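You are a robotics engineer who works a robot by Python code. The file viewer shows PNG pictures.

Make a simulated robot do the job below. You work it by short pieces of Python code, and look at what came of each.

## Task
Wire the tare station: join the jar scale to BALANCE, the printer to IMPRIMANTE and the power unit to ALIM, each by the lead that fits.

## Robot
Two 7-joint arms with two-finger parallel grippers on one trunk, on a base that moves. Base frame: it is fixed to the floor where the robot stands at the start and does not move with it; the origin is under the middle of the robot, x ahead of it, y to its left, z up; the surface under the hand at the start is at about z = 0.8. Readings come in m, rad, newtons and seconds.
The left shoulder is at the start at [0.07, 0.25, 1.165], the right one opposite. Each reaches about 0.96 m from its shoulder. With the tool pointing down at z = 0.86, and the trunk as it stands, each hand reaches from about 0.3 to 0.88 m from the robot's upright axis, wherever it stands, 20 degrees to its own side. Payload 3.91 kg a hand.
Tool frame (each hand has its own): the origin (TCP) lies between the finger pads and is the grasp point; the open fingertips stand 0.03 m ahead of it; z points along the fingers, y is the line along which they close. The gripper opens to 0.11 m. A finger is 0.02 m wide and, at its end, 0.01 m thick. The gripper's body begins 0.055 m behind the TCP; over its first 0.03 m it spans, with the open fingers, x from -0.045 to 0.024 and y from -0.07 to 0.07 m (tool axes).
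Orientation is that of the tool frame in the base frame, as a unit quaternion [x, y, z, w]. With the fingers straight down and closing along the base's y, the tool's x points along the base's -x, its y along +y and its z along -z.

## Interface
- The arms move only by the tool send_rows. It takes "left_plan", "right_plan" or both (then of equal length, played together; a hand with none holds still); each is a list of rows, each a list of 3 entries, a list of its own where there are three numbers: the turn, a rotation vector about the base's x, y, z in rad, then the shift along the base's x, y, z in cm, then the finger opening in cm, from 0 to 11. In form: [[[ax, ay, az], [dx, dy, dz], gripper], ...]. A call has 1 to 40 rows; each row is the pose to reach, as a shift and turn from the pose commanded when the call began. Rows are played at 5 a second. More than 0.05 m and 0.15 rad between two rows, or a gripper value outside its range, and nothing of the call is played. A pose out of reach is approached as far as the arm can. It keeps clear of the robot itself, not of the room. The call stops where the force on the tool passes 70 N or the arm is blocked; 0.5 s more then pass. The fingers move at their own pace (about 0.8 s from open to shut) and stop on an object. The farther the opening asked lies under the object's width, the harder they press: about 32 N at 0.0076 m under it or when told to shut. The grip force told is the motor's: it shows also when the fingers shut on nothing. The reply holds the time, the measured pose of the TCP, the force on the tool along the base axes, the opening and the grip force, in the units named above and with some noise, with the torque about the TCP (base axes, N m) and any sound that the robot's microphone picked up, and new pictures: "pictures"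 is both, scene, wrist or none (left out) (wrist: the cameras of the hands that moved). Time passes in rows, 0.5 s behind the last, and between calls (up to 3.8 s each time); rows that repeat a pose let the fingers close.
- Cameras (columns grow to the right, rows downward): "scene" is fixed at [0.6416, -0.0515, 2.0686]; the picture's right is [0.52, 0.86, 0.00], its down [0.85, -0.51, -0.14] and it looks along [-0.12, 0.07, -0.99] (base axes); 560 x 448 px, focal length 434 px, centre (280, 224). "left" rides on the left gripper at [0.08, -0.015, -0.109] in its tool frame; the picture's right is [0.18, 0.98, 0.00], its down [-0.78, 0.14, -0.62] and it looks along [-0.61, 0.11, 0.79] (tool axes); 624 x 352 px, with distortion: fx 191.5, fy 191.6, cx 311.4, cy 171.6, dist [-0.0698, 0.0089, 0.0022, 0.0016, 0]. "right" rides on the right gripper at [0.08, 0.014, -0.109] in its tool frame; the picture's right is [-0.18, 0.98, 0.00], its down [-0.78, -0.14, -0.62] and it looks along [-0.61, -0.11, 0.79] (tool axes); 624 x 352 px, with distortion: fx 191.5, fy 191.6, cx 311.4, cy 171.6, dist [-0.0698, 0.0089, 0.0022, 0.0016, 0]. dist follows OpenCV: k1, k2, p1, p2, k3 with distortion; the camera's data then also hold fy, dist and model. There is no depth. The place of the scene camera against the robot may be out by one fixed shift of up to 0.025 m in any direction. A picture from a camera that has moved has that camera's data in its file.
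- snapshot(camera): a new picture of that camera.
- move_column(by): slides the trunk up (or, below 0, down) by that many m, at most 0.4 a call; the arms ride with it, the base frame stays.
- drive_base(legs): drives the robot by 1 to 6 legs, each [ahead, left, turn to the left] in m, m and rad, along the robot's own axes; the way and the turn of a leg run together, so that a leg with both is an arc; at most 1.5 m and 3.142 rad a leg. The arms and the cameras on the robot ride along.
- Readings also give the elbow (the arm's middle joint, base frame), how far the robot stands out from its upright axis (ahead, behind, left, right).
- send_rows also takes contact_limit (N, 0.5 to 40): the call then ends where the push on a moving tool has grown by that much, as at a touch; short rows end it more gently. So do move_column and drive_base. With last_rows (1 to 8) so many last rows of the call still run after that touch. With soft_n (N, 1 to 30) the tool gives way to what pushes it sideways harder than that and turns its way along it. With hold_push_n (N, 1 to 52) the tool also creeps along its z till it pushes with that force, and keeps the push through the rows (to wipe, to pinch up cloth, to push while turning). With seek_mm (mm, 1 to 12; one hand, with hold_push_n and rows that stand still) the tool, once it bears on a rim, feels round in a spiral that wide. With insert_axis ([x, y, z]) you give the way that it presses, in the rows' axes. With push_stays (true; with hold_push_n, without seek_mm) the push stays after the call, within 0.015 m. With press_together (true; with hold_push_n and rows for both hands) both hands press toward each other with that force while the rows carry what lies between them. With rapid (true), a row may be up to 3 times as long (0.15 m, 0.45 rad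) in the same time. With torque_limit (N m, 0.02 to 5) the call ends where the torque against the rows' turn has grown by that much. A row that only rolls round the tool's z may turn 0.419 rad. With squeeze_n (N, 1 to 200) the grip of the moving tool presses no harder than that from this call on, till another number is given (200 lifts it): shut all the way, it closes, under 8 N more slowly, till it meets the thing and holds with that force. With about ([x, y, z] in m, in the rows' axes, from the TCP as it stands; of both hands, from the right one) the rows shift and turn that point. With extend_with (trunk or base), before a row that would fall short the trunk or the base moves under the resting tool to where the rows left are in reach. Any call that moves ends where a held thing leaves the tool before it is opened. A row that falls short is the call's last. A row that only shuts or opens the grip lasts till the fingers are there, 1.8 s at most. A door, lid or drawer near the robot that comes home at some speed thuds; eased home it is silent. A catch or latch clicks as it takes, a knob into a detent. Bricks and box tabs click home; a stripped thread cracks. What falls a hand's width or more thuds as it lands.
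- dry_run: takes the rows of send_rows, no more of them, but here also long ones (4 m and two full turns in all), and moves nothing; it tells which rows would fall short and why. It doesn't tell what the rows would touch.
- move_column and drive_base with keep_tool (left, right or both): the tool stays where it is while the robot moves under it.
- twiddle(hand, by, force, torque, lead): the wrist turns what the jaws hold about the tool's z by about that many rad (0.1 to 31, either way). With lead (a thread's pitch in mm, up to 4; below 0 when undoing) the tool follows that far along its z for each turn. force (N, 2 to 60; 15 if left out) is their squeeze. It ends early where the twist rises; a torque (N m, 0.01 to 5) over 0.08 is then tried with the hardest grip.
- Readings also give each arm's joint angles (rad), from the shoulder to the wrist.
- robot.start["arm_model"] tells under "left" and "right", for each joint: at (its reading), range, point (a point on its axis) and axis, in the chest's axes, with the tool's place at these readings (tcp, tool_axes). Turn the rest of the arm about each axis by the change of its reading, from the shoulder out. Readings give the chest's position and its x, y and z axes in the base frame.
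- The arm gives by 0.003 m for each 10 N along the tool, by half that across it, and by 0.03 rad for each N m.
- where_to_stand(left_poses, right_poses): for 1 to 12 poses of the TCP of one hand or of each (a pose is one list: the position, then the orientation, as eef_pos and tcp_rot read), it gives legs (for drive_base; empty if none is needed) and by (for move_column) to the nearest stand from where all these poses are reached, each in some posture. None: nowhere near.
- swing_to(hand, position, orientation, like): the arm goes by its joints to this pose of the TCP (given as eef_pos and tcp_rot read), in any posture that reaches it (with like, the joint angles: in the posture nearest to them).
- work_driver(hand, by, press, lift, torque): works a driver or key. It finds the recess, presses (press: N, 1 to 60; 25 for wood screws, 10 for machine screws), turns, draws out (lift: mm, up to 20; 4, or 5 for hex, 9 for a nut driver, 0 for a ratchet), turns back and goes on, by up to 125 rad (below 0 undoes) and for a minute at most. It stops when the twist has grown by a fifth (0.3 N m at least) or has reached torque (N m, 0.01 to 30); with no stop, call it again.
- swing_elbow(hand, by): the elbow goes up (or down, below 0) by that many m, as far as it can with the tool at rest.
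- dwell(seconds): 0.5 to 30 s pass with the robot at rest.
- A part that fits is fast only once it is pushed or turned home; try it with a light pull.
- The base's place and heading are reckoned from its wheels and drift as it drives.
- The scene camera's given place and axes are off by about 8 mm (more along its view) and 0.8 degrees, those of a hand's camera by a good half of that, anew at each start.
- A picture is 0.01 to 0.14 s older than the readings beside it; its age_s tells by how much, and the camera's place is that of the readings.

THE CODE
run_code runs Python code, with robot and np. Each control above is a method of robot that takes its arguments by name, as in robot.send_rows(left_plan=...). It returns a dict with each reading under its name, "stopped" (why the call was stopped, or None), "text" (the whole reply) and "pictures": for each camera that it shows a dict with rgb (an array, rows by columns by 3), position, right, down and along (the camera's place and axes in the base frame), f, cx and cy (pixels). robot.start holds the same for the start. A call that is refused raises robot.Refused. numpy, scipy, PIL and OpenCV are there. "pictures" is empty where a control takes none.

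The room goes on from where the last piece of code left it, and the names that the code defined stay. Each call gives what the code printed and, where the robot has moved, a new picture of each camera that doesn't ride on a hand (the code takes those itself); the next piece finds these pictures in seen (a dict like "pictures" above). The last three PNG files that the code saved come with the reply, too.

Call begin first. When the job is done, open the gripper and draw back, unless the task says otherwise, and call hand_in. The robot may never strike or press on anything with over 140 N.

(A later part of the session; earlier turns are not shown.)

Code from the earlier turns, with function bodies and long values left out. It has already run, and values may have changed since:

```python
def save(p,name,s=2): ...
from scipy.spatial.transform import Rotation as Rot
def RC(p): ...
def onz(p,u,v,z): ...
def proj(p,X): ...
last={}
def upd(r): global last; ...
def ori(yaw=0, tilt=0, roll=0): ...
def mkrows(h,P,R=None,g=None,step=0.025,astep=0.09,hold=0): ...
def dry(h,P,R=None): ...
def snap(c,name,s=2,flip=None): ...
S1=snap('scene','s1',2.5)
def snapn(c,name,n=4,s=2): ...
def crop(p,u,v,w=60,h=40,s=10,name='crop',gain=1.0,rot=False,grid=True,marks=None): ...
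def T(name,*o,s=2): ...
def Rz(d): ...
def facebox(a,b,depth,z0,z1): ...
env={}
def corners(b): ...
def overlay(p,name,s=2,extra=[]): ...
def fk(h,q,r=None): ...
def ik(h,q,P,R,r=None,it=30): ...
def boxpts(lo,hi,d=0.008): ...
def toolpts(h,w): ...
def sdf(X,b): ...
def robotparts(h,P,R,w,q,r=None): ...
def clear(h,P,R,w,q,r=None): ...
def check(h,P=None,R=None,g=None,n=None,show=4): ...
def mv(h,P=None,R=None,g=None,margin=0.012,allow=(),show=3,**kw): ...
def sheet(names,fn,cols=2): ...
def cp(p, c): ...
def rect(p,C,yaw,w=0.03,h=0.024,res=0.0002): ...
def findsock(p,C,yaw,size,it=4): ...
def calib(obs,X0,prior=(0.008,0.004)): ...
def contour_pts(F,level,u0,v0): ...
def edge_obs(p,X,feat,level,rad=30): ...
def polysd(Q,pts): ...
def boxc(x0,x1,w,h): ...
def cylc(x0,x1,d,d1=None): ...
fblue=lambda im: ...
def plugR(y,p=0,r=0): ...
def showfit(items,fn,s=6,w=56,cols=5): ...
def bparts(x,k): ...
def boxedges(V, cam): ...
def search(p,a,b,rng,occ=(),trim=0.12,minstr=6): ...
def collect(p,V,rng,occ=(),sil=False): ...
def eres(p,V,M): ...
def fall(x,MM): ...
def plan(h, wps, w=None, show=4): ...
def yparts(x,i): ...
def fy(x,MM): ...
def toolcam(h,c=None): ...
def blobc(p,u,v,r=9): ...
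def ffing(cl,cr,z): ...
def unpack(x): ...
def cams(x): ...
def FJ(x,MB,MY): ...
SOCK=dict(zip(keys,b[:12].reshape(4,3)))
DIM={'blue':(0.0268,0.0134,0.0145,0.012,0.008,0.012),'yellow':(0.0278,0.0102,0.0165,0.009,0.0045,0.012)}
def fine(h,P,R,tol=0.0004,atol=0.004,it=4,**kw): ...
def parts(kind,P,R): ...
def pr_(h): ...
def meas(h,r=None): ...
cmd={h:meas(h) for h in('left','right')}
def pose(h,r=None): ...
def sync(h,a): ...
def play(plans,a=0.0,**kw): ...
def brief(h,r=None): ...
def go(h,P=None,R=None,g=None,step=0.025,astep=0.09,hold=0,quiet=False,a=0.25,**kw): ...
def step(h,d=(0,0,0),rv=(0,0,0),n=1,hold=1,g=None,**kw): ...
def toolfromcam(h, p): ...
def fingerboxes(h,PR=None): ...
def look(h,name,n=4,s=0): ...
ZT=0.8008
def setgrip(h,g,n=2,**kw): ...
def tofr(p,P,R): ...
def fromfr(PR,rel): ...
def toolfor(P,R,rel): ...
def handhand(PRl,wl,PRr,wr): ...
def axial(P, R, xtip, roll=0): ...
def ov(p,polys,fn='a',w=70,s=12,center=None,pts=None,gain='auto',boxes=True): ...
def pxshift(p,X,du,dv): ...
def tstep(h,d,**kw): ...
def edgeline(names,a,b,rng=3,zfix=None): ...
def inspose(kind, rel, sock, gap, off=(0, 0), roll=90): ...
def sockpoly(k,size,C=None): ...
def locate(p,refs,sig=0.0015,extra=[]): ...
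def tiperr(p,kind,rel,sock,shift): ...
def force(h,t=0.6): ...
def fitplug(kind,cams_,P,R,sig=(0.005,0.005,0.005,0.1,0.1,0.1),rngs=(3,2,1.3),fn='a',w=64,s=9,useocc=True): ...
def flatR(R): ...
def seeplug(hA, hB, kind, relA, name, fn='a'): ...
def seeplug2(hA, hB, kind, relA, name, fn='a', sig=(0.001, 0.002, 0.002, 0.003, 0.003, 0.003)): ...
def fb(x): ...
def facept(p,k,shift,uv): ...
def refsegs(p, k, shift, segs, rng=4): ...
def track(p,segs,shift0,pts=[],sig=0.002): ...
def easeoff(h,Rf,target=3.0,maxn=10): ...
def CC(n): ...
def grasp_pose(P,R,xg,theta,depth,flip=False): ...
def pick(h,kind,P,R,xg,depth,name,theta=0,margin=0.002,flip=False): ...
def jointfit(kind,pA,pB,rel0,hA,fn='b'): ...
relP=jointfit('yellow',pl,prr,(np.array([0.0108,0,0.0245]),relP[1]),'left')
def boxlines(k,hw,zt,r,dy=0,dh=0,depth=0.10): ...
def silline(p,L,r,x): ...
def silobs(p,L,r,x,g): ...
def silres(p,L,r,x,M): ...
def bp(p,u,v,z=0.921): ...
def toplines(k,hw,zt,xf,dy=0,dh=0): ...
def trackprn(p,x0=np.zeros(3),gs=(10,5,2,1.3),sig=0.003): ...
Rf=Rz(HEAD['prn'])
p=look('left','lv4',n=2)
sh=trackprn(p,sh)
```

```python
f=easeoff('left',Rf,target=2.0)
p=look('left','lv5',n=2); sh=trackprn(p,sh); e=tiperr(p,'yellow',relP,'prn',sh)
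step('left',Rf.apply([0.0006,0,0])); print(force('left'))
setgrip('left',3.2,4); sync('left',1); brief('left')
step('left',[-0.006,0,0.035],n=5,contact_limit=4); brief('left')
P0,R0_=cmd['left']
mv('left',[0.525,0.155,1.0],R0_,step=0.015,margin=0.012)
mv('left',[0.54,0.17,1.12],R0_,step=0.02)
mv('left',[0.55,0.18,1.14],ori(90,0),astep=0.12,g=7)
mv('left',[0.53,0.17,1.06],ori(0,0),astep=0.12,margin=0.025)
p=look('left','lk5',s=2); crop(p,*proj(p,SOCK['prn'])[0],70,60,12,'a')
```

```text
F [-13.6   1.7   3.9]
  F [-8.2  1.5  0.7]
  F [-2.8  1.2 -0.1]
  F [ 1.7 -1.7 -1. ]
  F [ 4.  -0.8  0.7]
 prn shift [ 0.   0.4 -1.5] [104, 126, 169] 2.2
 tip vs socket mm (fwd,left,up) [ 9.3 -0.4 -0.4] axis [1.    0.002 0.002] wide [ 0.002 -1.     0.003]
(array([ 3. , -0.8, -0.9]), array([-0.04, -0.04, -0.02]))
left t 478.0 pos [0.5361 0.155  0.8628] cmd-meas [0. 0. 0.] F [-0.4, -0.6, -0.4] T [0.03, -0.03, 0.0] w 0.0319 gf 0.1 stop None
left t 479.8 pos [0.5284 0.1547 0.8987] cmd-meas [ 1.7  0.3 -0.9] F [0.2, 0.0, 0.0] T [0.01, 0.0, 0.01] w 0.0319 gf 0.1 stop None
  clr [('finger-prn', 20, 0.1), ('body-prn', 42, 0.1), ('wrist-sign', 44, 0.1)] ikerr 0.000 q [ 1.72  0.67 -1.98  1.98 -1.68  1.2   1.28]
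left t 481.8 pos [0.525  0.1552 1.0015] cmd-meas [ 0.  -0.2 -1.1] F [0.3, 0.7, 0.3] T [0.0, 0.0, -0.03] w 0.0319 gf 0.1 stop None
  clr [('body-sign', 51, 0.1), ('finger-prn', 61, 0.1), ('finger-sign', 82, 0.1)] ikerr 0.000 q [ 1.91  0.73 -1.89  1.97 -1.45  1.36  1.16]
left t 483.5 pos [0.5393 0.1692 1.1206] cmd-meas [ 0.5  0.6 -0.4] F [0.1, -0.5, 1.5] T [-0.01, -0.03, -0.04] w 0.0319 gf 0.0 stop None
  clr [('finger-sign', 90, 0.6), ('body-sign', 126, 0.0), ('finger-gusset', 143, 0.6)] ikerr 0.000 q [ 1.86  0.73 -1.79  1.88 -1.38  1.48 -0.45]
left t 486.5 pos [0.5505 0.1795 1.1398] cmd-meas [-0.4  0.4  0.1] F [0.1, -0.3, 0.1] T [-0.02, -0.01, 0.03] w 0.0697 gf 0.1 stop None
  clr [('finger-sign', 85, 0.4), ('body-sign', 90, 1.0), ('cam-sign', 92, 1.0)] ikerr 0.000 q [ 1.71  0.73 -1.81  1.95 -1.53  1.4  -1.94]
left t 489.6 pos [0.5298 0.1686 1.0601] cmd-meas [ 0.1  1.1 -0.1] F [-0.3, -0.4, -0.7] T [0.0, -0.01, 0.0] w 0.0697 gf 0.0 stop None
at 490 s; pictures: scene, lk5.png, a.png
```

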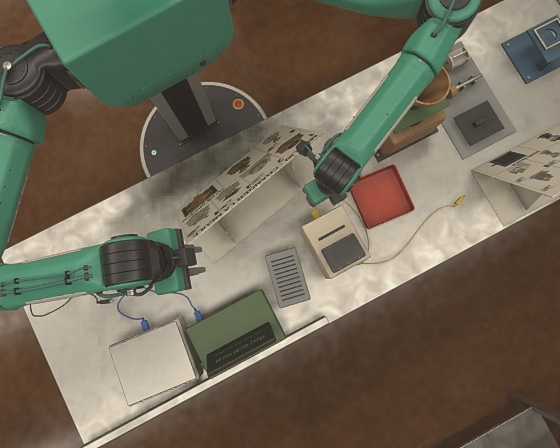

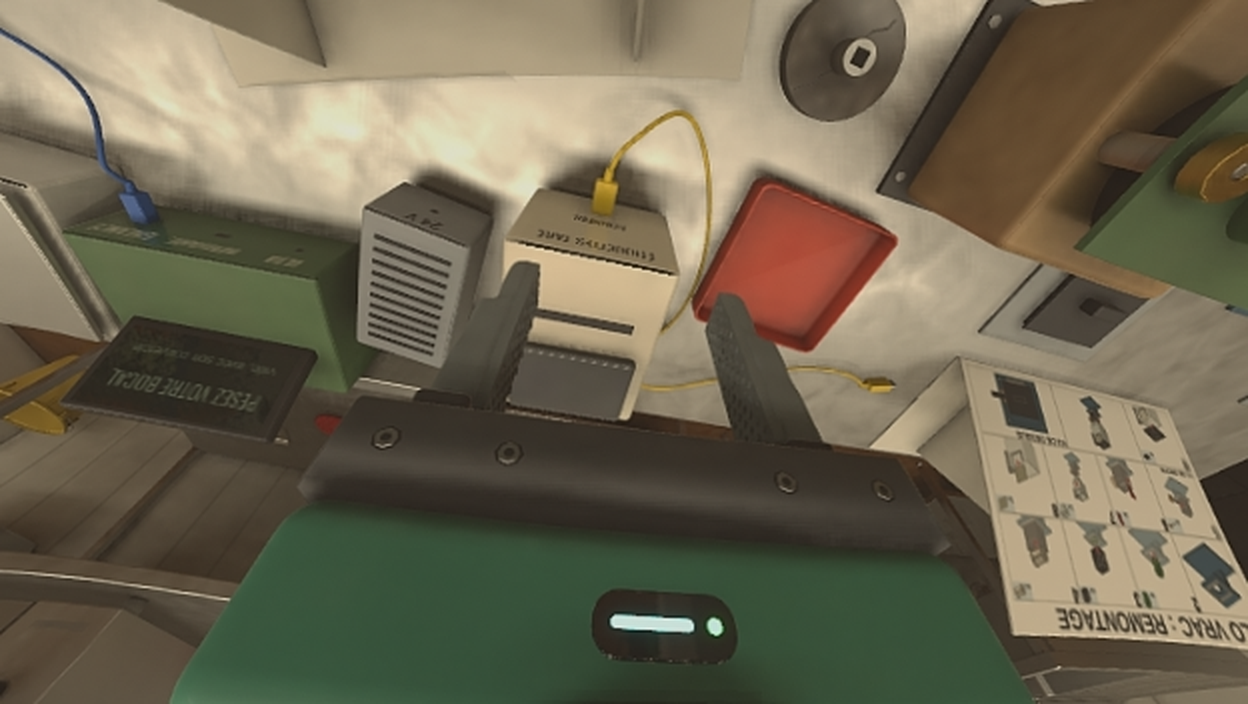

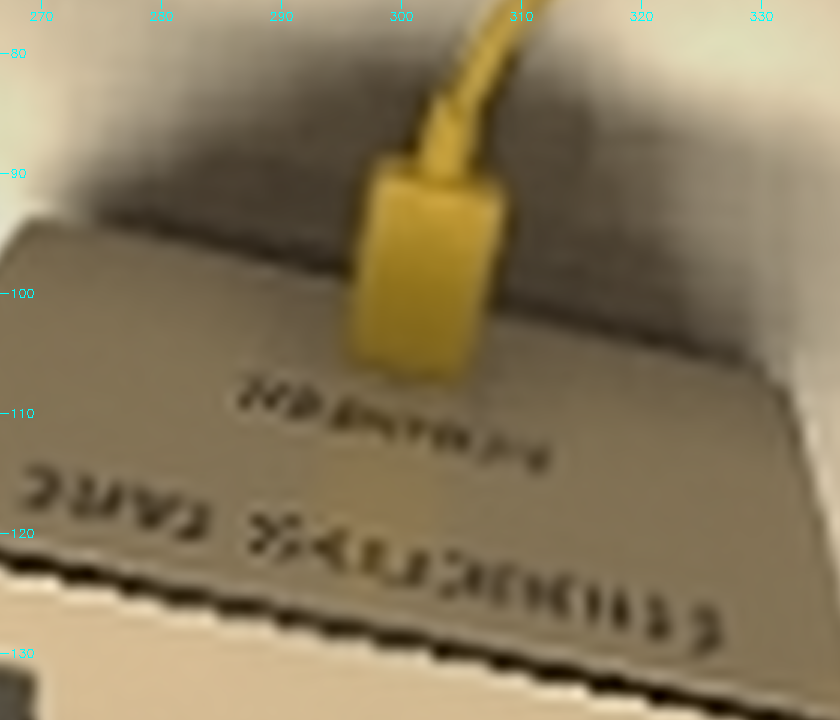

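```python
Y2=np.array([0.7275,0.5415,ZT+0.0085]);RY2=plugR(1.85)
G,RG=grasp_pose(Y2,RY2,-0.0105,0,0.005)
rel0=(RG.inv().apply(Y2-G),RG.inv()*RY2)
for hd,pt,PHy in [(-55,-45,np.array([0.55,0.14,1.20])),(-45,-55,np.array([0.54,0.10,1.20]))]:
    RHy=plugR(np.radians(hd),np.radians(pt)); TLy=toolfor(PHy,RHy,rel0); TLg=grasp_pose(PHy,RHy,-0.0125,18,0.007)
    relI=(TLg[1].inv().apply(PHy-TLg[0]),TLg[1].inv()*RHy*Rot.from_euler('x',90,degrees=True))
    TI=inspose('yellow',relI,'IMP',0.015)
    print('---',hd)
    plan('left',[([0.66,0.40,1.12],ori(80,0)),(G+[0,-0.02,0.1],RG),(G,RG),(G+[0,-0.02,0.1],RG),([0.66,0.38,1.1],ori(40,0)),([0.58,0.25,1.18],ori(-20,20)),TLy,TLg,([0.49,0.26,1.42],ori(-10,18)),([0.53,-0.15,1.25],ori(-10,18)),([0.56,-0.29,1.02],ori(-10,18)),([0.57,-0.22,0.92],TI[1]),TI,inspose('yellow',relI,'IMP',-0.009)],w=0.02,show=3)
    plan('right',[([0.55,-0.1,1.3],ori(100,20)),axial(PHy,RHy,0.06,180),axial(PHy,RHy,0.005,180),axial(PHy,RHy,0.005,270)],w=0.03,show=3)
    print(handhand(TLg,0.036,axial(PHy,RHy,0.005,270),0.01),handhand(TLy,0.01,axial(PHy,RHy,0.005,180),0.026))
```

```text
--- -55
[0.66 0.4  1.12] [('cam-sign', 95, 0.0), ('body-sign', 101, 0.0), ('finger-sign', 103, 0.0)] e0.000 [ 1.8   0.92 -1.82  1.43 -1.43  1.53 -1.25]
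[0.7304 0.5114 0.9343] [('body-sign2', 55, 1.0), ('wrist-sign2', 76, 1.0), ('finger-sign2', 81, 1.0)] e0.000 [ 1.46  0.75 -1.85  0.81 -1.39  1.26 -1.24]
[0.7304 0.5314 0.8343] [('finger-table', 4, 1.0), ('fore-funnel', 13, 1.0), ('wrist-sign2', 32, 1.0)] e0.000 [ 1.27  0.61 -1.81  0.49 -1.32  1.16 -1.43]
[0.7304 0.5114 0.9343] [('finger-table', 15, 0.1), ('fore-funnel', 21, 0.1), ('body-sign2', 35, 0.1)] e0.000 [ 1.46  0.75 -1.85  0.81 -1.39  1.26 -1.24]
[0.66 0.38 1.1 ] [('body-sign2', 64, 0.1), ('wrist-sign2', 86, 0.1), ('fore-funnel', 88, 0.1)] e0.000 [ 1.76  0.9  -1.81  1.45 -1.45  1.49 -1.9 ]
[0.58 0.25 1.18] [('body-funnel', 160, 0.1), ('finger-mill', 172, 0.1), ('cam-sign', 174, 0.9)] e0.000 [ 1.87  0.98 -1.7   1.98 -1.59  1.33 -2.47]
[0.5356 0.1606 1.2103] [('cam-sign', 140, 1.0), ('finger-sign', 155, 1.0), ('body-sign', 167, 1.0)] e0.000 [ 1.77  1.07 -1.58  2.18 -1.54  0.88 -2.94]
[0.5332 0.164  1.2016] [('cam-sign', 88, 1.0), ('body-sign', 139, 1.0), ('finger-sign', 152, 1.0)] e0.000 [ 1.62  1.19 -1.58  2.25 -1.72  0.5  -2.93]
[0.49 0.26 1.42] [('cam-sign', 102, 0.0), ('body-sign', 152, 0.0), ('finger-sign', 161, 0.0)] e0.000 [ 2.25  0.92 -1.49  1.88 -1.21  1.81 -2.29]
[ 0.53 -0.15  1.25] [('finger-sign', 161, 1.0), ('body-sign', 227, 1.0), ('finger-gusset', 231, 1.0)] e0.000 [ 2.02 -0.01 -1.65  1.54 -1.43  1.45 -1.77]
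[ 0.56 -0.29  1.02] [('body-sign', 65, 0.9), ('finger-sign', 85, 0.7), ('cam-sign', 90, 0.9)] e0.000 [ 1.57 -0.4  -1.79  1.04 -1.76  1.29 -1.81]
[ 0.57 -0.22  0.92] [('wrist-sign', 7, 1.0), ('fore-sign', 10, 1.0), ('body-sign', 18, 1.0)] e0.000 [ 1.46 -0.27 -1.92  1.17 -1.88  1.19 -1.64]
[ 0.5813 -0.1965  0.8619] [('fore-sign', -6, 0.7), ('wrist-sign', -2, 0.3), ('cam-sign', 10, 0.7)] e0.000 [ 1.38 -0.24 -1.99  1.12 -1.93  1.11 -1.65]
[ 0.6053 -0.198   0.8619] [('fore-sign', 4, 0.3), ('wrist-sign', 6, 0.3), ('finger-term', 16, 1.0)] e0.000 [ 1.37 -0.26 -1.98  1.03 -1.9   1.1  -1.73]
[ 0.55 -0.1   1.3 ] [('finger-sign', 136, 0.1), ('body-sign', 204, 0.1), ('finger-gusset', 205, 0.1)] e0.000 [ 1.63  0.58 -1.09  1.7   1.89 -1.76 -0.52]
[0.5865 0.0879 1.2636] [('upper-sign', 149, 1.0), ('fore-sign', 162, 1.0), ('finger-sign', 208, 0.5)] e0.000 [ 1.47  0.16 -1.04  1.26  2.01 -1.63 -0.98]
[0.5642 0.1197 1.2247] [('upper-sign', 123, 1.0), ('fore-sign', 135, 1.0), ('finger-sign', 169, 1.0)] e0.000 [ 1.41  0.14 -1.08  1.33  1.96 -1.55 -0.95]
[0.5642 0.1197 1.2247] [('upper-sign', 89, 1.0), ('fore-sign', 102, 1.0), ('finger-sign', 169, 0.6)] e0.000 [ 1.33  0.09 -0.94  1.33  1.84 -1.64 -2.49]
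[('finger/finger', 10), ('body/finger', 68), ('body/body', 85), ('finger/body', 91)] [('finger/finger', 6), ('body/body', 66), ('body/finger', 68), ('finger/body', 89)]
--- -45
[0.66 0.4  1.12] [('cam-sign', 95, 0.0), ('body-sign', 101, 0.0), ('finger-sign', 103, 0.0)] e0.000 [ 1.8   0.92 -1.82  1.43 -1.43  1.53 -1.25]
[0.7304 0.5114 0.9343] [('body-sign2', 55, 1.0), ('wrist-sign2', 76, 1.0), ('finger-sign2', 81, 1.0)] e0.000 [ 1.46  0.75 -1.85  0.81 -1.39  1.26 -1.24]
[0.7304 0.5314 0.8343] [('finger-table', 4, 1.0), ('fore-funnel', 13, 1.0), ('wrist-sign2', 32, 1.0)] e0.000 [ 1.27  0.61 -1.81  0.49 -1.32  1.16 -1.43]
[0.7304 0.5114 0.9343] [('finger-table', 15, 0.1), ('fore-funnel', 21, 0.1), ('body-sign2', 35, 0.1)] e0.000 [ 1.46  0.75 -1.85  0.81 -1.39  1.26 -1.24]
[0.66 0.38 1.1 ] [('body-sign2', 64, 0.1), ('wrist-sign2', 86, 0.1), ('fore-funnel', 88, 0.1)] e0.000 [ 1.76  0.9  -1.81  1.45 -1.45  1.49 -1.9 ]
[0.58 0.25 1.18] [('body-funnel', 160, 0.1), ('finger-mill', 172, 0.1), ('cam-sign', 174, 0.9)] e0.000 [ 1.87  0.98 -1.7   1.98 -1.59  1.33 -2.47]
[0.5213 0.1187 1.2057] [('cam-sign', 106, 1.0), ('finger-sign', 145, 1.0), ('body-sign', 149, 1.0)] e0.000 [ 1.73  1.01 -1.61  2.33 -2.06  0.79 -2.36]
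[0.5194 0.1206 1.1965] [('cam-sign', 54, 1.0), ('cam-gusset', 112, 1.0), ('body-sign', 121, 1.0)] e0.000 [ 1.46  1.1  -1.51  2.39 -2.63  0.59 -2.07]
[0.49 0.26 1.42] [('cam-sign', 69, 0.0), ('cam-gusset', 127, 0.0), ('body-sign', 134, 0.0)] e0.000 [ 2.24  0.92 -1.47  1.88 -1.21  1.82 -2.29]
[ 0.53 -0.15  1.25] [('finger-sign', 161, 1.0), ('body-sign', 227, 1.0), ('finger-gusset', 231, 1.0)] e0.000 [ 2.01 -0.01 -1.64  1.54 -1.44  1.45 -1.77]
[ 0.56 -0.29  1.02] [('body-sign', 65, 0.9), ('finger-sign', 85, 0.7), ('cam-sign', 90, 0.9)] e0.000 [ 1.58 -0.4  -1.8   1.04 -1.76  1.29 -1.81]
[ 0.57 -0.22  0.92] [('wrist-sign', 7, 1.0), ('fore-sign', 10, 1.0), ('body-sign', 18, 1.0)] e0.000 [ 1.46 -0.27 -1.93  1.17 -1.87  1.19 -1.63]
[ 0.5813 -0.1965  0.8619] [('fore-sign', -6, 0.7), ('wrist-sign', -1, 0.3), ('cam-sign', 10, 0.7)] e0.000 [ 1.38 -0.24 -1.99  1.12 -1.93  1.11 -1.65]
[ 0.6053 -0.198   0.8619] [('fore-sign', 4, 0.3), ('wrist-sign', 6, 0.3), ('finger-term', 16, 1.0)] e0.000 [ 1.37 -0.26 -1.98  1.03 -1.9   1.09 -1.73]
[ 0.55 -0.1   1.3 ] [('finger-sign', 136, 0.1), ('body-sign', 204, 0.1), ('finger-gusset', 205, 0.1)] e0.000 [ 1.63  0.58 -1.09  1.7   1.89 -1.76 -0.52]
[0.5765 0.0635 1.2737] [('upper-sign', 173, 1.0), ('fore-sign', 187, 1.0), ('finger-sign', 209, 0.5)] e0.000 [ 1.55  0.16 -1.08  1.26  1.99 -1.79 -1.1 ]
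[0.5542 0.0858 1.2287] [('upper-sign', 148, 1.0), ('fore-sign', 160, 1.0), ('finger-sign', 163, 1.0)] e0.000 [ 1.48  0.16 -1.12  1.35  1.95 -1.71 -1.06]
[0.5542 0.0858 1.2287] [('upper-sign', 113, 1.0), ('fore-sign', 127, 1.0), ('finger-sign', 163, 0.5)] e0.000 [ 1.39  0.11 -0.98  1.35  1.83 -1.81 -2.6 ]
[('finger/finger', 10), ('body/finger', 68), ('body/body', 85), ('finger/body', 91)] [('finger/finger', 6), ('body/body', 66), ('body/finger', 68), ('finger/body', 89)]
at 490 s; pictures: none, as the robot has not moved
```

```python
def sdf(X,b):
    c,hh,R=b
    if R is None: q=np.c_[np.hypot(*(X-c)[:,:2].T)-hh[0],np.abs(X[:,2]-c[2])-hh[2]]
    else: q=np.abs((X-c)@R)-hh
    return np.linalg.norm(np.maximum(q,0),axis=1)+np.minimum(q.max(1),0)
fc=T('funnel',(CC('l1'),1213,240),(CC('l2'),1066,201)); print(onz(S1,1067/2.5,209/2.5,1.055),onz(S1,1009/2.5,209/2.5,1.055))
env['funnel']=(np.array([0.422,0.555,0.98]),np.array([0.07,0.07,0.08]),None)
PHy=np.array([0.56,0.15,1.19]); RHy=plugR(np.radians(-55),np.radians(-45)); TLy=toolfor(PHy,RHy,rel0); TLg=grasp_pose(PHy,RHy,-0.0115,5,0.0055)
relI=(TLg[1].inv().apply(PHy-TLg[0]),TLg[1].inv()*RHy*Rot.from_euler('x',90,degrees=True))
TI=inspose('yellow',relI,'IMP',0.012)
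plan('left',[([0.66,0.40,1.12],ori(80,0)),(G+[0,-0.02,0.1],RG),(G,RG),(G+[0,-0.02,0.1],RG),([0.66,0.38,1.1],ori(40,0)),([0.58,0.25,1.18],ori(-20,20)),TLy,TLg,([0.49,0.26,1.42],ori(-10,18)),([0.55,-0.12,1.25],ori(-10,5)),([0.60,-0.22,1.06],ori(15,0)),([0.595,-0.215,0.92],ori(15,3)),([0.59,-0.2,0.89],TI[1]),TI,inspose('yellow',relI,'IMP',-0.009)],w=0.02,show=4)
```

```text
funnel [0.4202 0.5586 1.0482] [[0.4, -0.4], [-0.3, 0.4]]
[0.4102 0.5122 1.055 ] [0.3805 0.4632 1.055 ]
[0.66 0.4  1.12] [('cam-sign', 95, 0.0), ('body-sign', 101, 0.0), ('finger-sign', 103, 0.0), ('finger-prn', 108, 0.0)] e0.000 [ 1.8   0.92 -1.82  1.43 -1.43  1.53 -1.25]
[0.7304 0.5114 0.9343] [('body-sign2', 55, 1.0), ('wrist-sign2', 76, 1.0), ('finger-sign2', 81, 1.0), ('fore-funnel', 87, 1.0)] e0.000 [ 1.46  0.75 -1.85  0.81 -1.39  1.26 -1.24]
[0.7304 0.5314 0.8343] [('finger-table', 4, 1.0), ('fore-funnel', 22, 1.0), ('wrist-sign2', 32, 1.0), ('body-sign2', 33, 1.0)] e0.000 [ 1.27  0.61 -1.81  0.49 -1.32  1.16 -1.43]
[0.7304 0.5114 0.9343] [('finger-table', 15, 0.1), ('fore-funnel', 28, 0.1), ('body-sign2', 35, 0.1), ('wrist-sign2', 36, 0.1)] e0.000 [ 1.46  0.75 -1.85  0.81 -1.39  1.26 -1.24]
[0.66 0.38 1.1 ] [('body-sign2', 64, 0.1), ('wrist-sign2', 86, 0.1), ('finger-sign2', 89, 0.1), ('fore-funnel', 93, 0.1)] e0.000 [ 1.76  0.9  -1.81  1.45 -1.45  1.49 -1.9 ]
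[0.58 0.25 1.18] [('finger-mill', 172, 0.1), ('cam-sign', 174, 0.9), ('body-funnel', 179, 0.1), ('finger-sign', 183, 1.0)] e0.000 [ 1.87  0.98 -1.7   1.98 -1.59  1.33 -2.47]
[0.5456 0.1706 1.2003] [('cam-sign', 134, 1.0), ('finger-sign', 155, 1.0), ('body-sign', 159, 1.0), ('upper-funnel', 198, 1.0)] e0.000 [ 1.74  1.08 -1.59  2.15 -1.54  0.86 -2.99]
[0.5446 0.172  1.1976] [('cam-sign', 120, 1.0), ('body-sign', 152, 1.0), ('finger-sign', 155, 1.0), ('upper-funnel', 194, 1.0)] e0.000 [ 1.71  1.12 -1.59  2.18 -1.57  0.76 -3.  ]
[0.49 0.26 1.42] [('cam-sign', 132, 0.0), ('finger-sign', 161, 0.0), ('body-sign', 163, 0.0), ('upper-funnel', 200, 0.0)] e0.000 [ 2.27  0.92 -1.52  1.88 -1.2   1.8  -2.3 ]
[ 0.55 -0.12  1.25] [('finger-sign', 169, 1.0), ('finger-gusset', 235, 1.0), ('body-sign', 238, 1.0), ('upper-sign', 256, 1.0)] e0.000 [ 1.99  0.02 -1.66  1.4  -1.23  1.54 -1.95]
[ 0.6  -0.22  1.06] [('finger-disp', 98, 1.0), ('body-sign', 100, 1.0), ('finger-sign', 102, 0.7), ('cam-sign', 117, 1.0)] e0.000 [ 1.69 -0.31 -1.85  0.92 -1.29  1.39 -1.69]
[ 0.595 -0.215  0.92 ] [('finger-term', 30, 1.0), ('fore-sign', 65, 1.0), ('body-disp', 66, 0.8), ('cam-sign', 67, 0.9)] e0.000 [ 1.49 -0.34 -2.    0.88 -1.42  1.21 -1.66]
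[ 0.59 -0.2   0.89] [('cam-sign', 22, 1.0), ('finger-term', 30, 0.2), ('wrist-sign', 44, 1.0), ('fore-sign', 46, 1.0)] e0.000 [ 1.47 -0.3  -2.03  0.96 -1.49  1.13 -1.92]
[ 0.5903 -0.1971  0.8644] [('cam-sign', 26, 0.3), ('finger-table', 34, 1.0), ('fore-sign', 37, 1.0), ('finger-term', 37, 1.0)] e0.000 [ 1.42 -0.31 -2.06  0.92 -1.5   1.1  -1.93]
[ 0.6112 -0.1983  0.8644] [('finger-term', 16, 1.0), ('finger-table', 34, 0.5), ('fore-sign', 42, 0.5), ('cam-sign', 42, 0.5)] e0.000 [ 1.4  -0.33 -2.05  0.81 -1.49  1.12 -2.02]
at 490 s; pictures: none, as the robot has not moved
```

```python
env['funnel']=(np.array([0.424,0.545,0.98]),np.array([0.068,0.068,0.08]),None)
mv('left',[0.60,0.28,1.13],ori(30,0),g=2.6)
mv('left',[0.68,0.42,1.10],ori(90,0))
mv('left',G+[0,-0.02,0.1],RG,margin=0.03)
upd(robot.swing_elbow(hand='left',by=0.035)); print(last['left_elbow'])
mv('left',G+[0,0,0.03],RG,step=0.012,margin=0.022); print(last['left_elbow'])
p=look('left','lz1')
P1,R1=fitplug('yellow',[p],Y2,RY2,sig=(0.005,0.005,0.0005,0.01,0.01,0.2),rngs=(5,3,2,1.3),w=70,s=12)
print(P1,R1.as_euler('ZYX',degrees=True)); check('left',G,RG)
```

```text
clr [('cam-sign', 98, 0.1), ('finger-sign', 99, 0.1), ('body-sign', 101, 0.1)] ikerr 0.000 q [ 1.81  0.86 -1.78  1.73 -1.42  1.53 -1.77]
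left t 491.6 pos [0.6008 0.2809 1.1303] cmd-meas [-0.6 -0.7 -0.2] F [0.0, 0.5, 0.2] T [0.03, 0.03, 0.01] w 0.0255 gf 0.0 stop None
  clr [('body-funnel', 171, 1.0), ('finger-mill', 172, 0.6), ('finger-prn', 179, 0.1)] ikerr 0.000 q [ 1.75  0.89 -1.83  1.32 -1.43  1.49 -1.16]
left t 494.5 pos [0.6796 0.4209 1.0989] cmd-meas [ 0.3 -0.7  0.8] F [-0.9, 0.1, 0.4] T [0.03, -0.01, 0.0] w 0.0255 gf 0.1 stop None
  clr [('body-sign2', 55, 1.0), ('wrist-sign2', 76, 1.0), ('finger-sign2', 80, 1.0)] ikerr 0.000 q [ 1.46  0.74 -1.85  0.81 -1.38  1.26 -1.24]
left t 496.7 pos [0.7308 0.5134 0.9327] cmd-meas [-0.3 -1.5  1.2] F [0.1, -1.0, -0.7] T [0.0, 0.01, 0.01] w 0.0255 gf 0.0 stop None
[0.3813, 0.4986, 1.2675]
  clr [('body-sign2', 33, 1.0), ('finger-table', 34, 1.0), ('wrist-sign2', 41, 1.0)] ikerr 0.000 q [ 1.37  0.61 -2.07  0.55 -1.11  1.12 -1.42]
left t 500.2 pos [0.7319 0.5327 0.865 ] cmd-meas [-1.1 -1.  -0.5] F [-0.4, -0.5, 0.0] T [0.02, 0.0, -0.03] w 0.0255 gf 0.1 stop None
[0.3983, 0.4714, 1.2123]
fit d(mm) [-0.1 -0.8 -0. ] rot [ 0.008 -0.002  0.007] n [50] rms px 0.47
[0.7283 0.5416 0.8093] [106.4258  -0.1138   0.4605]
  clr [('finger-table', 4, 1.0), ('wrist-sign2', 32, 1.0), ('body-sign2', 32, 0.3), ('fore-funnel', 34, 1.0)] ikerr 0.000 q [ 1.29  0.55 -2.03  0.41 -1.1   1.11 -1.49]
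at 501 s; pictures: scene, a.png
```

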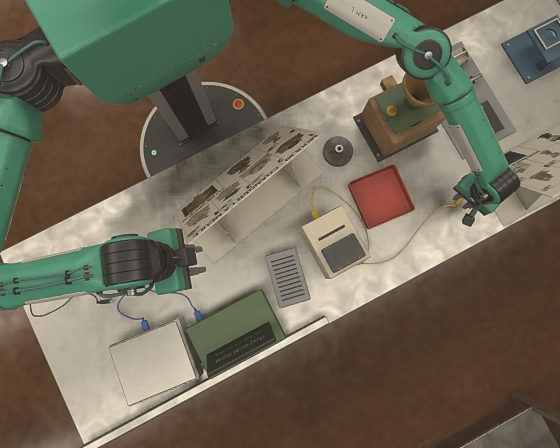

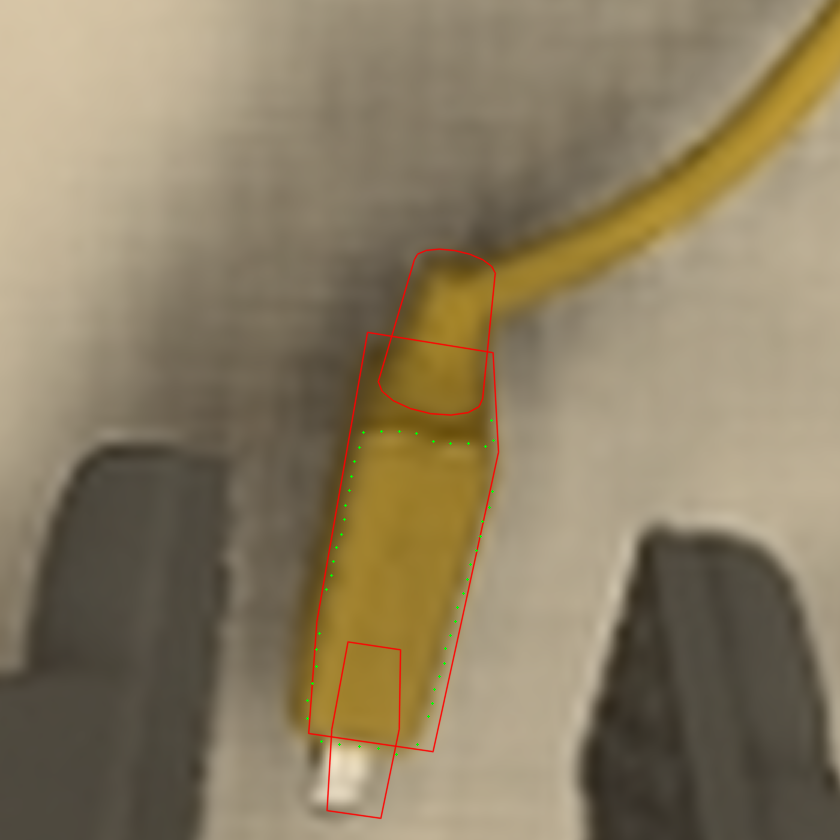

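```python
rel=pick('left','yellow',P1+[0.0005,0,0],plugR(np.radians(103.5)),-0.0105,0.0055,'lz2')
print(last['left_elbow'])
setgrip('left',1.6,2);setgrip('left',0,4); brief('left')
step('left',[0.0,-0.01,0.04],n=4); brief('left')
p=look('left','lz3')
P3,R3=fitplug('yellow',[p],*fromfr(p['tool'],rel),sig=(0.003,0.0003,0.0007,0.005,0.01,0.005),w=60,s=12,fn='b')
rel=tofr(p,P3,R3); print(rel[0],rel[1].as_matrix().round(3))
```

```text
clr [('finger-table', 19, 1.0), ('body-sign2', 33, 0.5), ('wrist-sign2', 35, 1.0)] ikerr 0.000 q [ 1.32  0.58 -2.04  0.48 -1.11  1.11 -1.5 ]
left t 501.5 pos [0.7323 0.5326 0.8482] cmd-meas [-0.9 -1.1  0.5] F [-0.7, 0.0, 0.3] T [0.04, 0.04, -0.02] w 0.0255 gf 0.0 stop None
  clr [('finger-table', 7, 1.0), ('wrist-sign2', 32, 1.0), ('body-sign2', 33, 1.0)] ikerr 0.000 q [ 1.29  0.55 -2.02  0.41 -1.1   1.12 -1.53]
left t 502.8 pos [0.7304 0.5311 0.8374] cmd-meas [ 0.8  0.3 -0.6] F [0.8, 0.9, -0.1] T [-0.04, 0.03, -0.05] w 0.0255 gf 0.0 stop None
fit d(mm) [0.1 0.1 0.3] rot [-0.004 -0.003 -0.008] n [58] rms px 0.27
trim [ 1.1 -1.2 -2.2] [-0.008 -0.003 -0.009]
left t 504.3 pos [0.7309 0.5298 0.8346] cmd-meas [1.4 0.4 0.1] F [0.2, -0.4, 0.1] T [0.02, 0.0, 0.0] w 0.0255 gf 0.1 stop None
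[0.4016, 0.4523, 1.1863]
left t 506.3 pos [0.7304 0.5303 0.8349] cmd-meas [ 1.9 -0.1 -0.2] F [0.3, -0.7, -0.4] T [0.02, 0.0, 0.02] w 0.0099 gf 32.0 stop None
left t 508.4 pos [0.7316 0.5188 0.8751] cmd-meas [ 0.7  1.4 -0.4] F [-0.5, -0.3, 0.8] T [0.02, 0.02, -0.02] w 0.0099 gf 31.6 stop None
fit d(mm) [-0.1  0.1  0.1] rot [-0.    -0.001  0.   ] n [15] rms px 0.22
[-0.0104  0.0001  0.0244] [[-1.     0.     0.001]
 [ 0.     1.     0.   ]
 [-0.001  0.    -1.   ]]
at 509 s; pictures: scene, a.png, b.png
```

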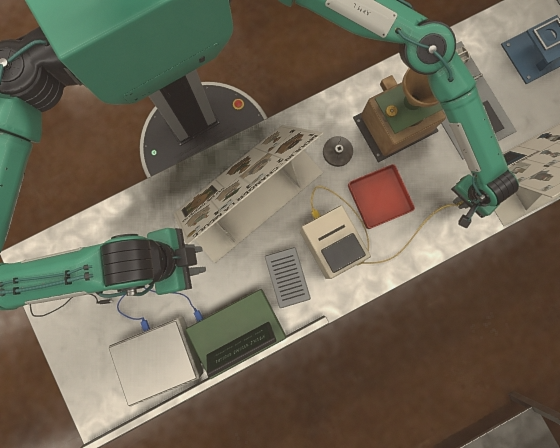

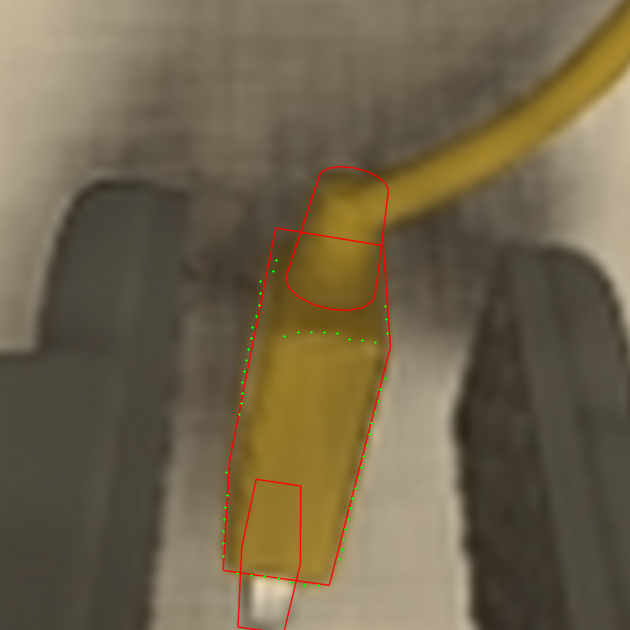

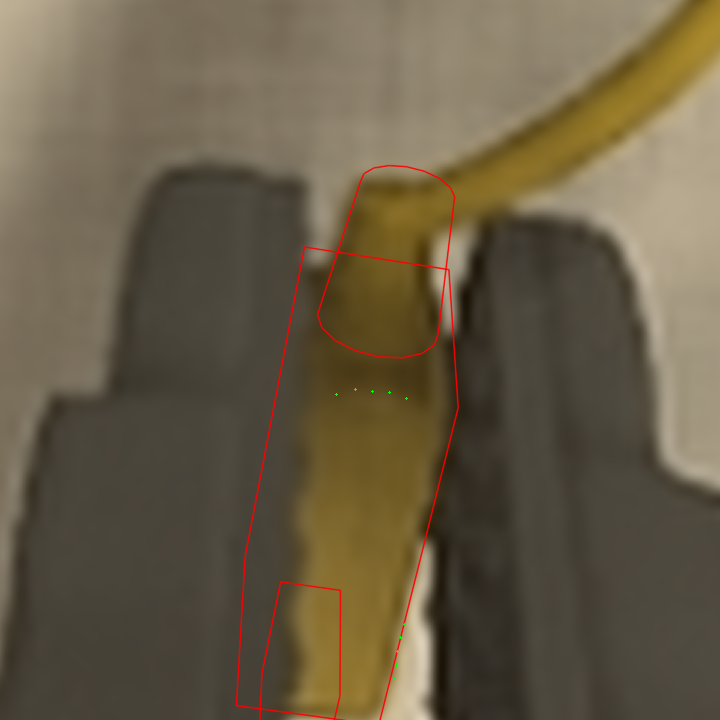

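```python
PHy=np.array([0.56,0.17,1.19]); RHy=plugR(np.radians(-47),np.radians(-45)); TLy=toolfor(PHy,RHy,rel)
mv('left',[0.725,0.48,0.97],ori(95,0),step=0.014,margin=0.02)
mv('left',[0.68,0.38,1.09],ori(45,0),step=0.014,margin=0.02)
mv('left',[0.60,0.27,1.17],ori(-15,20),step=0.014,margin=0.02)
mv('left',*TLy,step=0.014,margin=0.02); print(last['left_joint angles'])
S=snapn('scene','s5',s=0); crop(S,370,220,220,180,4,'b')
plan('right',[([0.56,-0.08,1.3],ori(105,25)),axial(PHy,RHy,0.06,180),axial(PHy,RHy,0.005,180),axial(PHy,RHy,0.005,270)],w=0.03,show=3)
plan('right',[([0.56,-0.08,1.3],ori(105,25)),axial(PHy,RHy,0.06,180),axial(PHy,RHy,0.005,180),axial(PHy,RHy,0.005,90)],w=0.03,show=3)
```

```text
clr [('body-sign2', 49, 0.1), ('finger-table', 55, 0.1), ('wrist-sign2', 57, 0.1)] ikerr 0.000 q [ 1.61  0.74 -2.09  0.95 -1.25  1.2  -1.34]
left t 510.9 pos [0.7241 0.4793 0.9701] cmd-meas [ 0.7  0.5 -0.1] F [-0.6, -0.8, 0.9] T [0.02, -0.03, 0.0] w 0.0099 gf 32.0 stop None
  clr [('body-sign2', 100, 0.1), ('finger-sign2', 127, 0.1), ('wrist-sign2', 128, 0.1)] ikerr 0.000 q [ 1.86  0.81 -2.06  1.37 -1.32  1.34 -1.87]
left t 513.9 pos [0.6786 0.38   1.0911] cmd-meas [ 1.1  0.  -0.8] F [0.5, 0.0, -0.9] T [0.0, 0.03, 0.01] w 0.0099 gf 32.4 stop None
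  clr [('cam-sign', 172, 1.0), ('body-funnel', 183, 0.1), ('finger-mill', 183, 0.1)] ikerr 0.000 q [ 2.02  0.95 -1.98  1.94 -1.58  1.18 -2.42]
left t 517.0 pos [0.5985 0.2707 1.1707] cmd-meas [ 1.1 -0.5 -0.5] F [0.7, -0.3, -1.1] T [-0.01, 0.03, 0.01] w 0.0099 gf 32.2 stop None
  clr [('cam-sign', 131, 1.0), ('body-sign', 159, 1.0), ('finger-sign', 161, 1.0)] ikerr 0.000 q [ 1.97  1.1  -1.89  2.2  -1.67  0.75 -2.77]
left t 519.9 pos [0.5423 0.1866 1.1983] cmd-meas [0.7 1.  1.2] F [0.6, 0.3, 0.2] T [-0.01, 0.01, 0.0] w 0.0099 gf 32.2 stop None
[1.965, 1.11, -1.885, 2.211, -1.663, 0.749, -2.775]
[ 0.56 -0.08  1.3 ] [('finger-sign', 135, 0.1), ('body-sign', 202, 0.1), ('finger-gusset', 203, 0.1)] e0.000 [ 1.56  0.55 -1.07  1.66  1.9  -1.72 -0.62]
[0.6034 0.1235 1.2536] [('upper-sign', 139, 1.0), ('fore-sign', 153, 1.0), ('finger-sign', 212, 0.5)] e0.000 [ 1.48  0.02 -1.06  1.04  2.   -1.72 -1.19]
[0.5769 0.1519 1.2147] [('upper-sign', 112, 1.0), ('fore-sign', 126, 1.0), ('finger-sign', 174, 1.0)] e0.000 [ 1.41  0.01 -1.1   1.13  1.96 -1.63 -1.15]
[0.5769 0.1519 1.2147] [('upper-sign', 86, 1.0), ('fore-sign', 100, 1.0), ('upper-gusset', 172, 1.0)] e0.000 [ 1.34 -0.02 -0.98  1.13  1.84 -1.71 -2.69]
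[ 0.56 -0.08  1.3 ] [('finger-sign', 135, 0.1), ('body-sign', 202, 0.1), ('finger-gusset', 203, 0.1)] e0.000 [ 1.56  0.55 -1.07  1.66  1.9  -1.72 -0.62]
[0.6034 0.1235 1.2536] [('upper-sign', 139, 1.0), ('fore-sign', 153, 1.0), ('finger-sign', 212, 0.5)] e0.000 [ 1.48  0.02 -1.06  1.04  2.   -1.72 -1.19]
[0.5769 0.1519 1.2147] [('upper-sign', 112, 1.0), ('fore-sign', 126, 1.0), ('finger-sign', 174, 1.0)] e0.000 [ 1.41  0.01 -1.1   1.13  1.96 -1.63 -1.15]
[0.5769 0.1519 1.2147] [('upper-sign', 113, 0.0), ('fore-sign', 127, 0.0), ('finger-sign', 174, 0.0)] e0.000 [ 1.5   0.05 -1.27  1.13  2.12 -1.54  0.37]
at 520 s; pictures: scene, b.png
```

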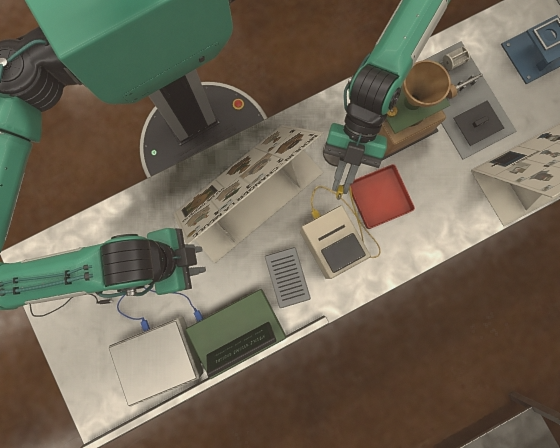

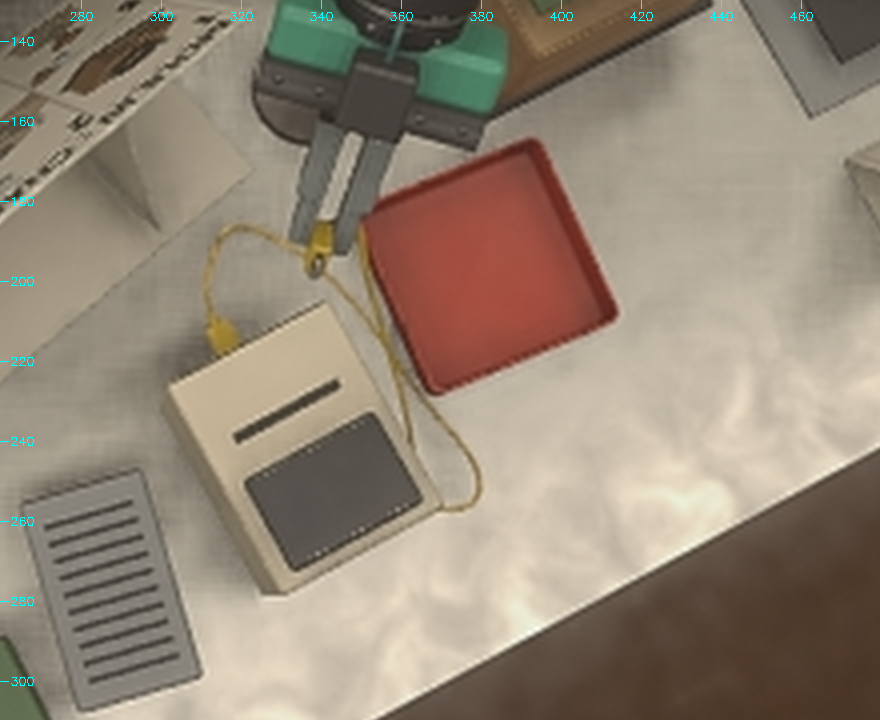

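```python
mv('right',[0.56,-0.08,1.3],ori(105,25),g=2.6)
mv('right',*axial(PHy,RHy,0.06,180),step=0.015)
mv('right',*axial(PHy,RHy,0.024,180),step=0.01,hold=1); print(last['right_joint angles'],last['right_elbow'])
rr=seeplug('left','right','yellow',rel,'rz1','b')
assert np.abs(rr[0][:2]).max()<0.004
tstep('right',rr[0]-[0,0,0.035],n=5,hold=1,contact_limit=4); brief('right')
rr=seeplug('left','right','yellow',rel,'rz2')
```

```text
clr [('finger-sign', 135, 0.1), ('body-sign', 202, 0.1), ('finger-gusset', 203, 0.1)] ikerr 0.000 q [ 1.56  0.55 -1.07  1.66  1.9  -1.72 -0.62]
right t 522.0 pos [ 0.559  -0.0775  1.3004] cmd-meas [ 0.8 -1.9 -0.3] F [1.2, -0.1, 0.1] T [0.0, 0.0, -0.04] w 0.0258 gf 0.1 stop None
  clr [('upper-sign', 137, 1.0), ('fore-sign', 151, 1.0), ('finger-sign', 213, 0.5)] ikerr 0.000 q [ 1.47  0.02 -1.05  1.04  1.98 -1.72 -1.18]
right t 525.5 pos [0.6028 0.1242 1.2532] cmd-meas [ 0.5 -0.6  0.3] F [0.3, -0.9, 0.5] T [0.02, -0.01, -0.02] w 0.0258 gf 0.1 stop None
  clr [('upper-sign', 117, 1.0), ('fore-sign', 131, 1.0), ('finger-sign', 190, 1.0)] ikerr 0.000 q [ 1.41  0.02 -1.06  1.11  1.94 -1.67 -1.16]
right t 527.4 pos [0.5866 0.1427 1.23  ] cmd-meas [-0.4 -0.5 -1.4] F [-0.5, -0.3, -0.2] T [-0.03, 0.05, 0.01] w 0.0258 gf 0.0 stop None
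[1.41, 0.01, -1.054, 1.121, 1.936, -1.672, -1.145] [0.4674, -0.2395, 1.2373]
fit d(mm) [ 0.2 -0.2 -2.4] rot [ 0. -0.  0.] n [43] rms px 0.43
plug in right [0.003  0.0009 0.0543]
right t 529.3 pos [0.5779 0.1514 1.213 ] cmd-meas [-0.2 -1.4 -0.2] F [0.2, -0.1, -0.2] T [0.03, 0.0, 0.0] w 0.0258 gf 0.1 stop None
fit d(mm) [ 0.  -1.2 -1.3] rot [ 0.001 -0.    -0.001] n [47] rms px 0.52
plug in right [-0.0011  0.0009  0.0352]
at 530 s; pictures: scene, b.png, a.png
```

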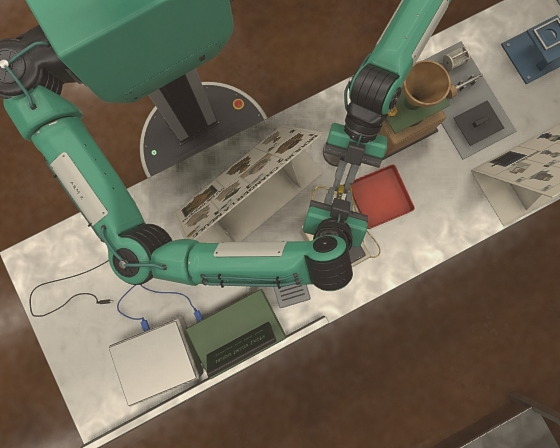

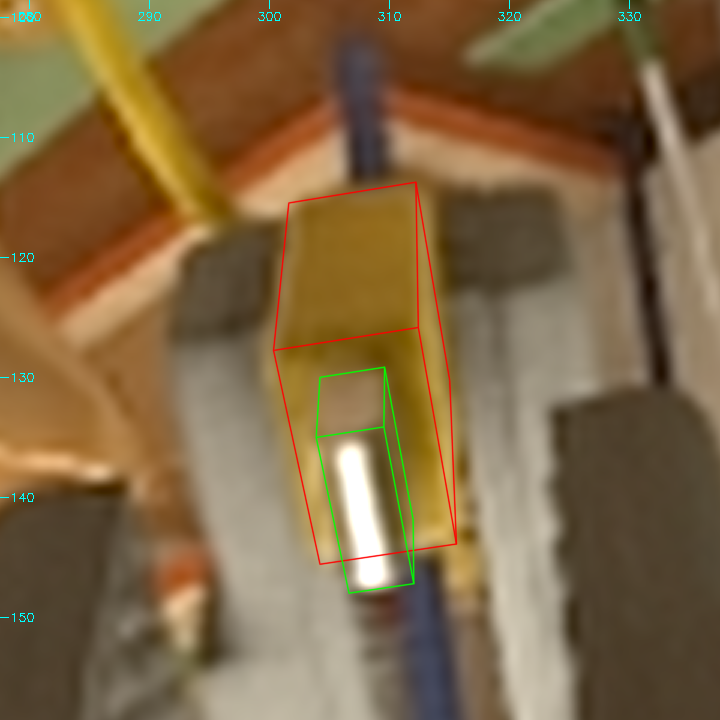

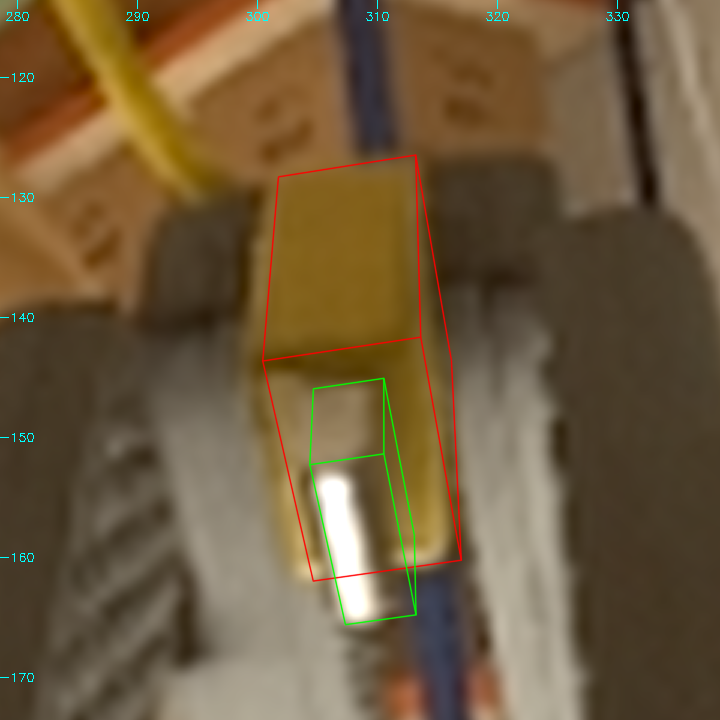

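```python
import inspect
r=setgrip('right',1.5,2); r=setgrip('right',0,4)
print(r['text'])
```

```text
time_s: 531.8
left_eef_pos: [0.5426, 0.1887, 1.1983]
left_tcp_rot: [0.369, 0.847, -0.154, 0.35]
left_wrist_force: [-0.4, 0.6, -1.2]
left_mean force: [-0.78, 0.15, -0.2]
left_wrist_torque: [0.0, 0.0, 0.0]
left_width: 0.0099
left_gripper_force: 32.1
left_joint angles: [1.972, 1.108, -1.904, 2.217, -1.677, 0.737, -2.766]
left_elbow: [0.2522, 0.6005, 1.3612]
right_eef_pos: [0.5781, 0.1492, 1.2132]
right_tcp_rot: [0.848, -0.368, -0.35, -0.153]
right_wrist_force: [0.9, -0.2, 0.2]
right_mean force: [0.26, -0.31, -0.04]
right_wrist_torque: [0.02, -0.06, -0.01]
right_width: 0.0098
right_gripper_force: 32.8
right_joint angles: [1.381, 0.01, -1.065, 1.147, 1.918, -1.649, -1.136]
right_elbow: [0.4686, -0.236, 1.2259]
right joints allow a turn about the tool's z of: [4.538, -1.745]
trunk travel left (down, up): [-0.727, 0.213]
robot x, y, heading: [-0.0027, 0.0015, -0.003]
stands out: [0.736, 0.29, 0.678, 0.318]
chest position: [0.0048, 0.0024, 1.2913]
chest axes: [[1.0, 0.0, -0.0041], [0.0, 1.0, -0.0016], [0.0041, 0.0016, 1.0]]
stops so far: 1, the hardest at 94 N
at 532 s; pictures: scene
```

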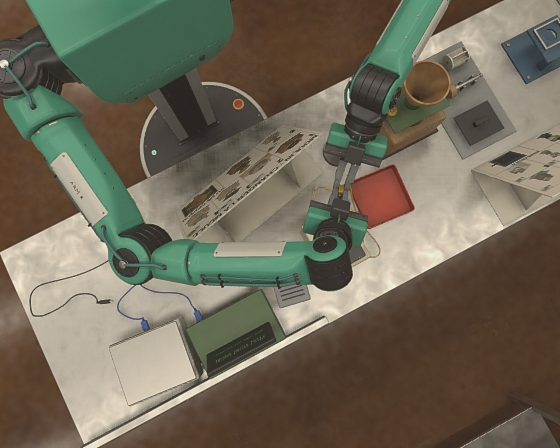

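```python
print(rel[0], rel[1].as_rotvec(), relI[0], relI[1].as_rotvec(), rr)
print(cmd)
PHe,RHe=fromfr(cmd['left'],rel); print(PHe,(RHe*RHy.inv()).as_rotvec())
relA=(np.array([0,0,0.035]),rr[1])
print(fromfr(cmd['right'],relA)[0], (fromfr(cmd['right'],relA)[1]*RHy.inv()).as_rotvec())
print(DIM)
```

```text
[-0.0104  0.0001  0.0244] [0.0003 3.1405 0.0002] [-0.0115  0.      0.0255] [ 0.095  -2.1768  2.1768] (array([-0.0011,  0.0009,  0.0352]), Rotation.from_matrix(array([[ 0.0016,  0.0046, -1.    ],
                            [-0.0005, -1.    , -0.0046],
                            [-1.    ,  0.0005, -0.0016]])))
{'left': (array([0.543 , 0.1876, 1.1995]), Rotation.from_matrix(array([[-0.4829,  0.7318,  0.4809],
                            [ 0.5179,  0.6815, -0.5171],
                            [-0.7061, -0.0007, -0.7081]]))), 'right': (array([0.5777, 0.15  , 1.2128]), Rotation.from_matrix(array([[ 0.4828, -0.7314, -0.4817],
                            [-0.5168, -0.682 ,  0.5175],
                            [-0.7069, -0.0009, -0.7073]])))}
[0.5598 0.1696 1.1896] [-0.0004  0.0008 -0.0007]
[0.5608 0.1681 1.1881] [-0.0009  0.003  -0.0029]
{'blue': (0.0265, 0.013, 0.015, 0.011, 0.008, 0.0117), 'yellow': (0.0268, 0.01, 0.017, 0.009, 0.0045, 0.012)}
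at 532 s; pictures: none, as the robot has not moved
```

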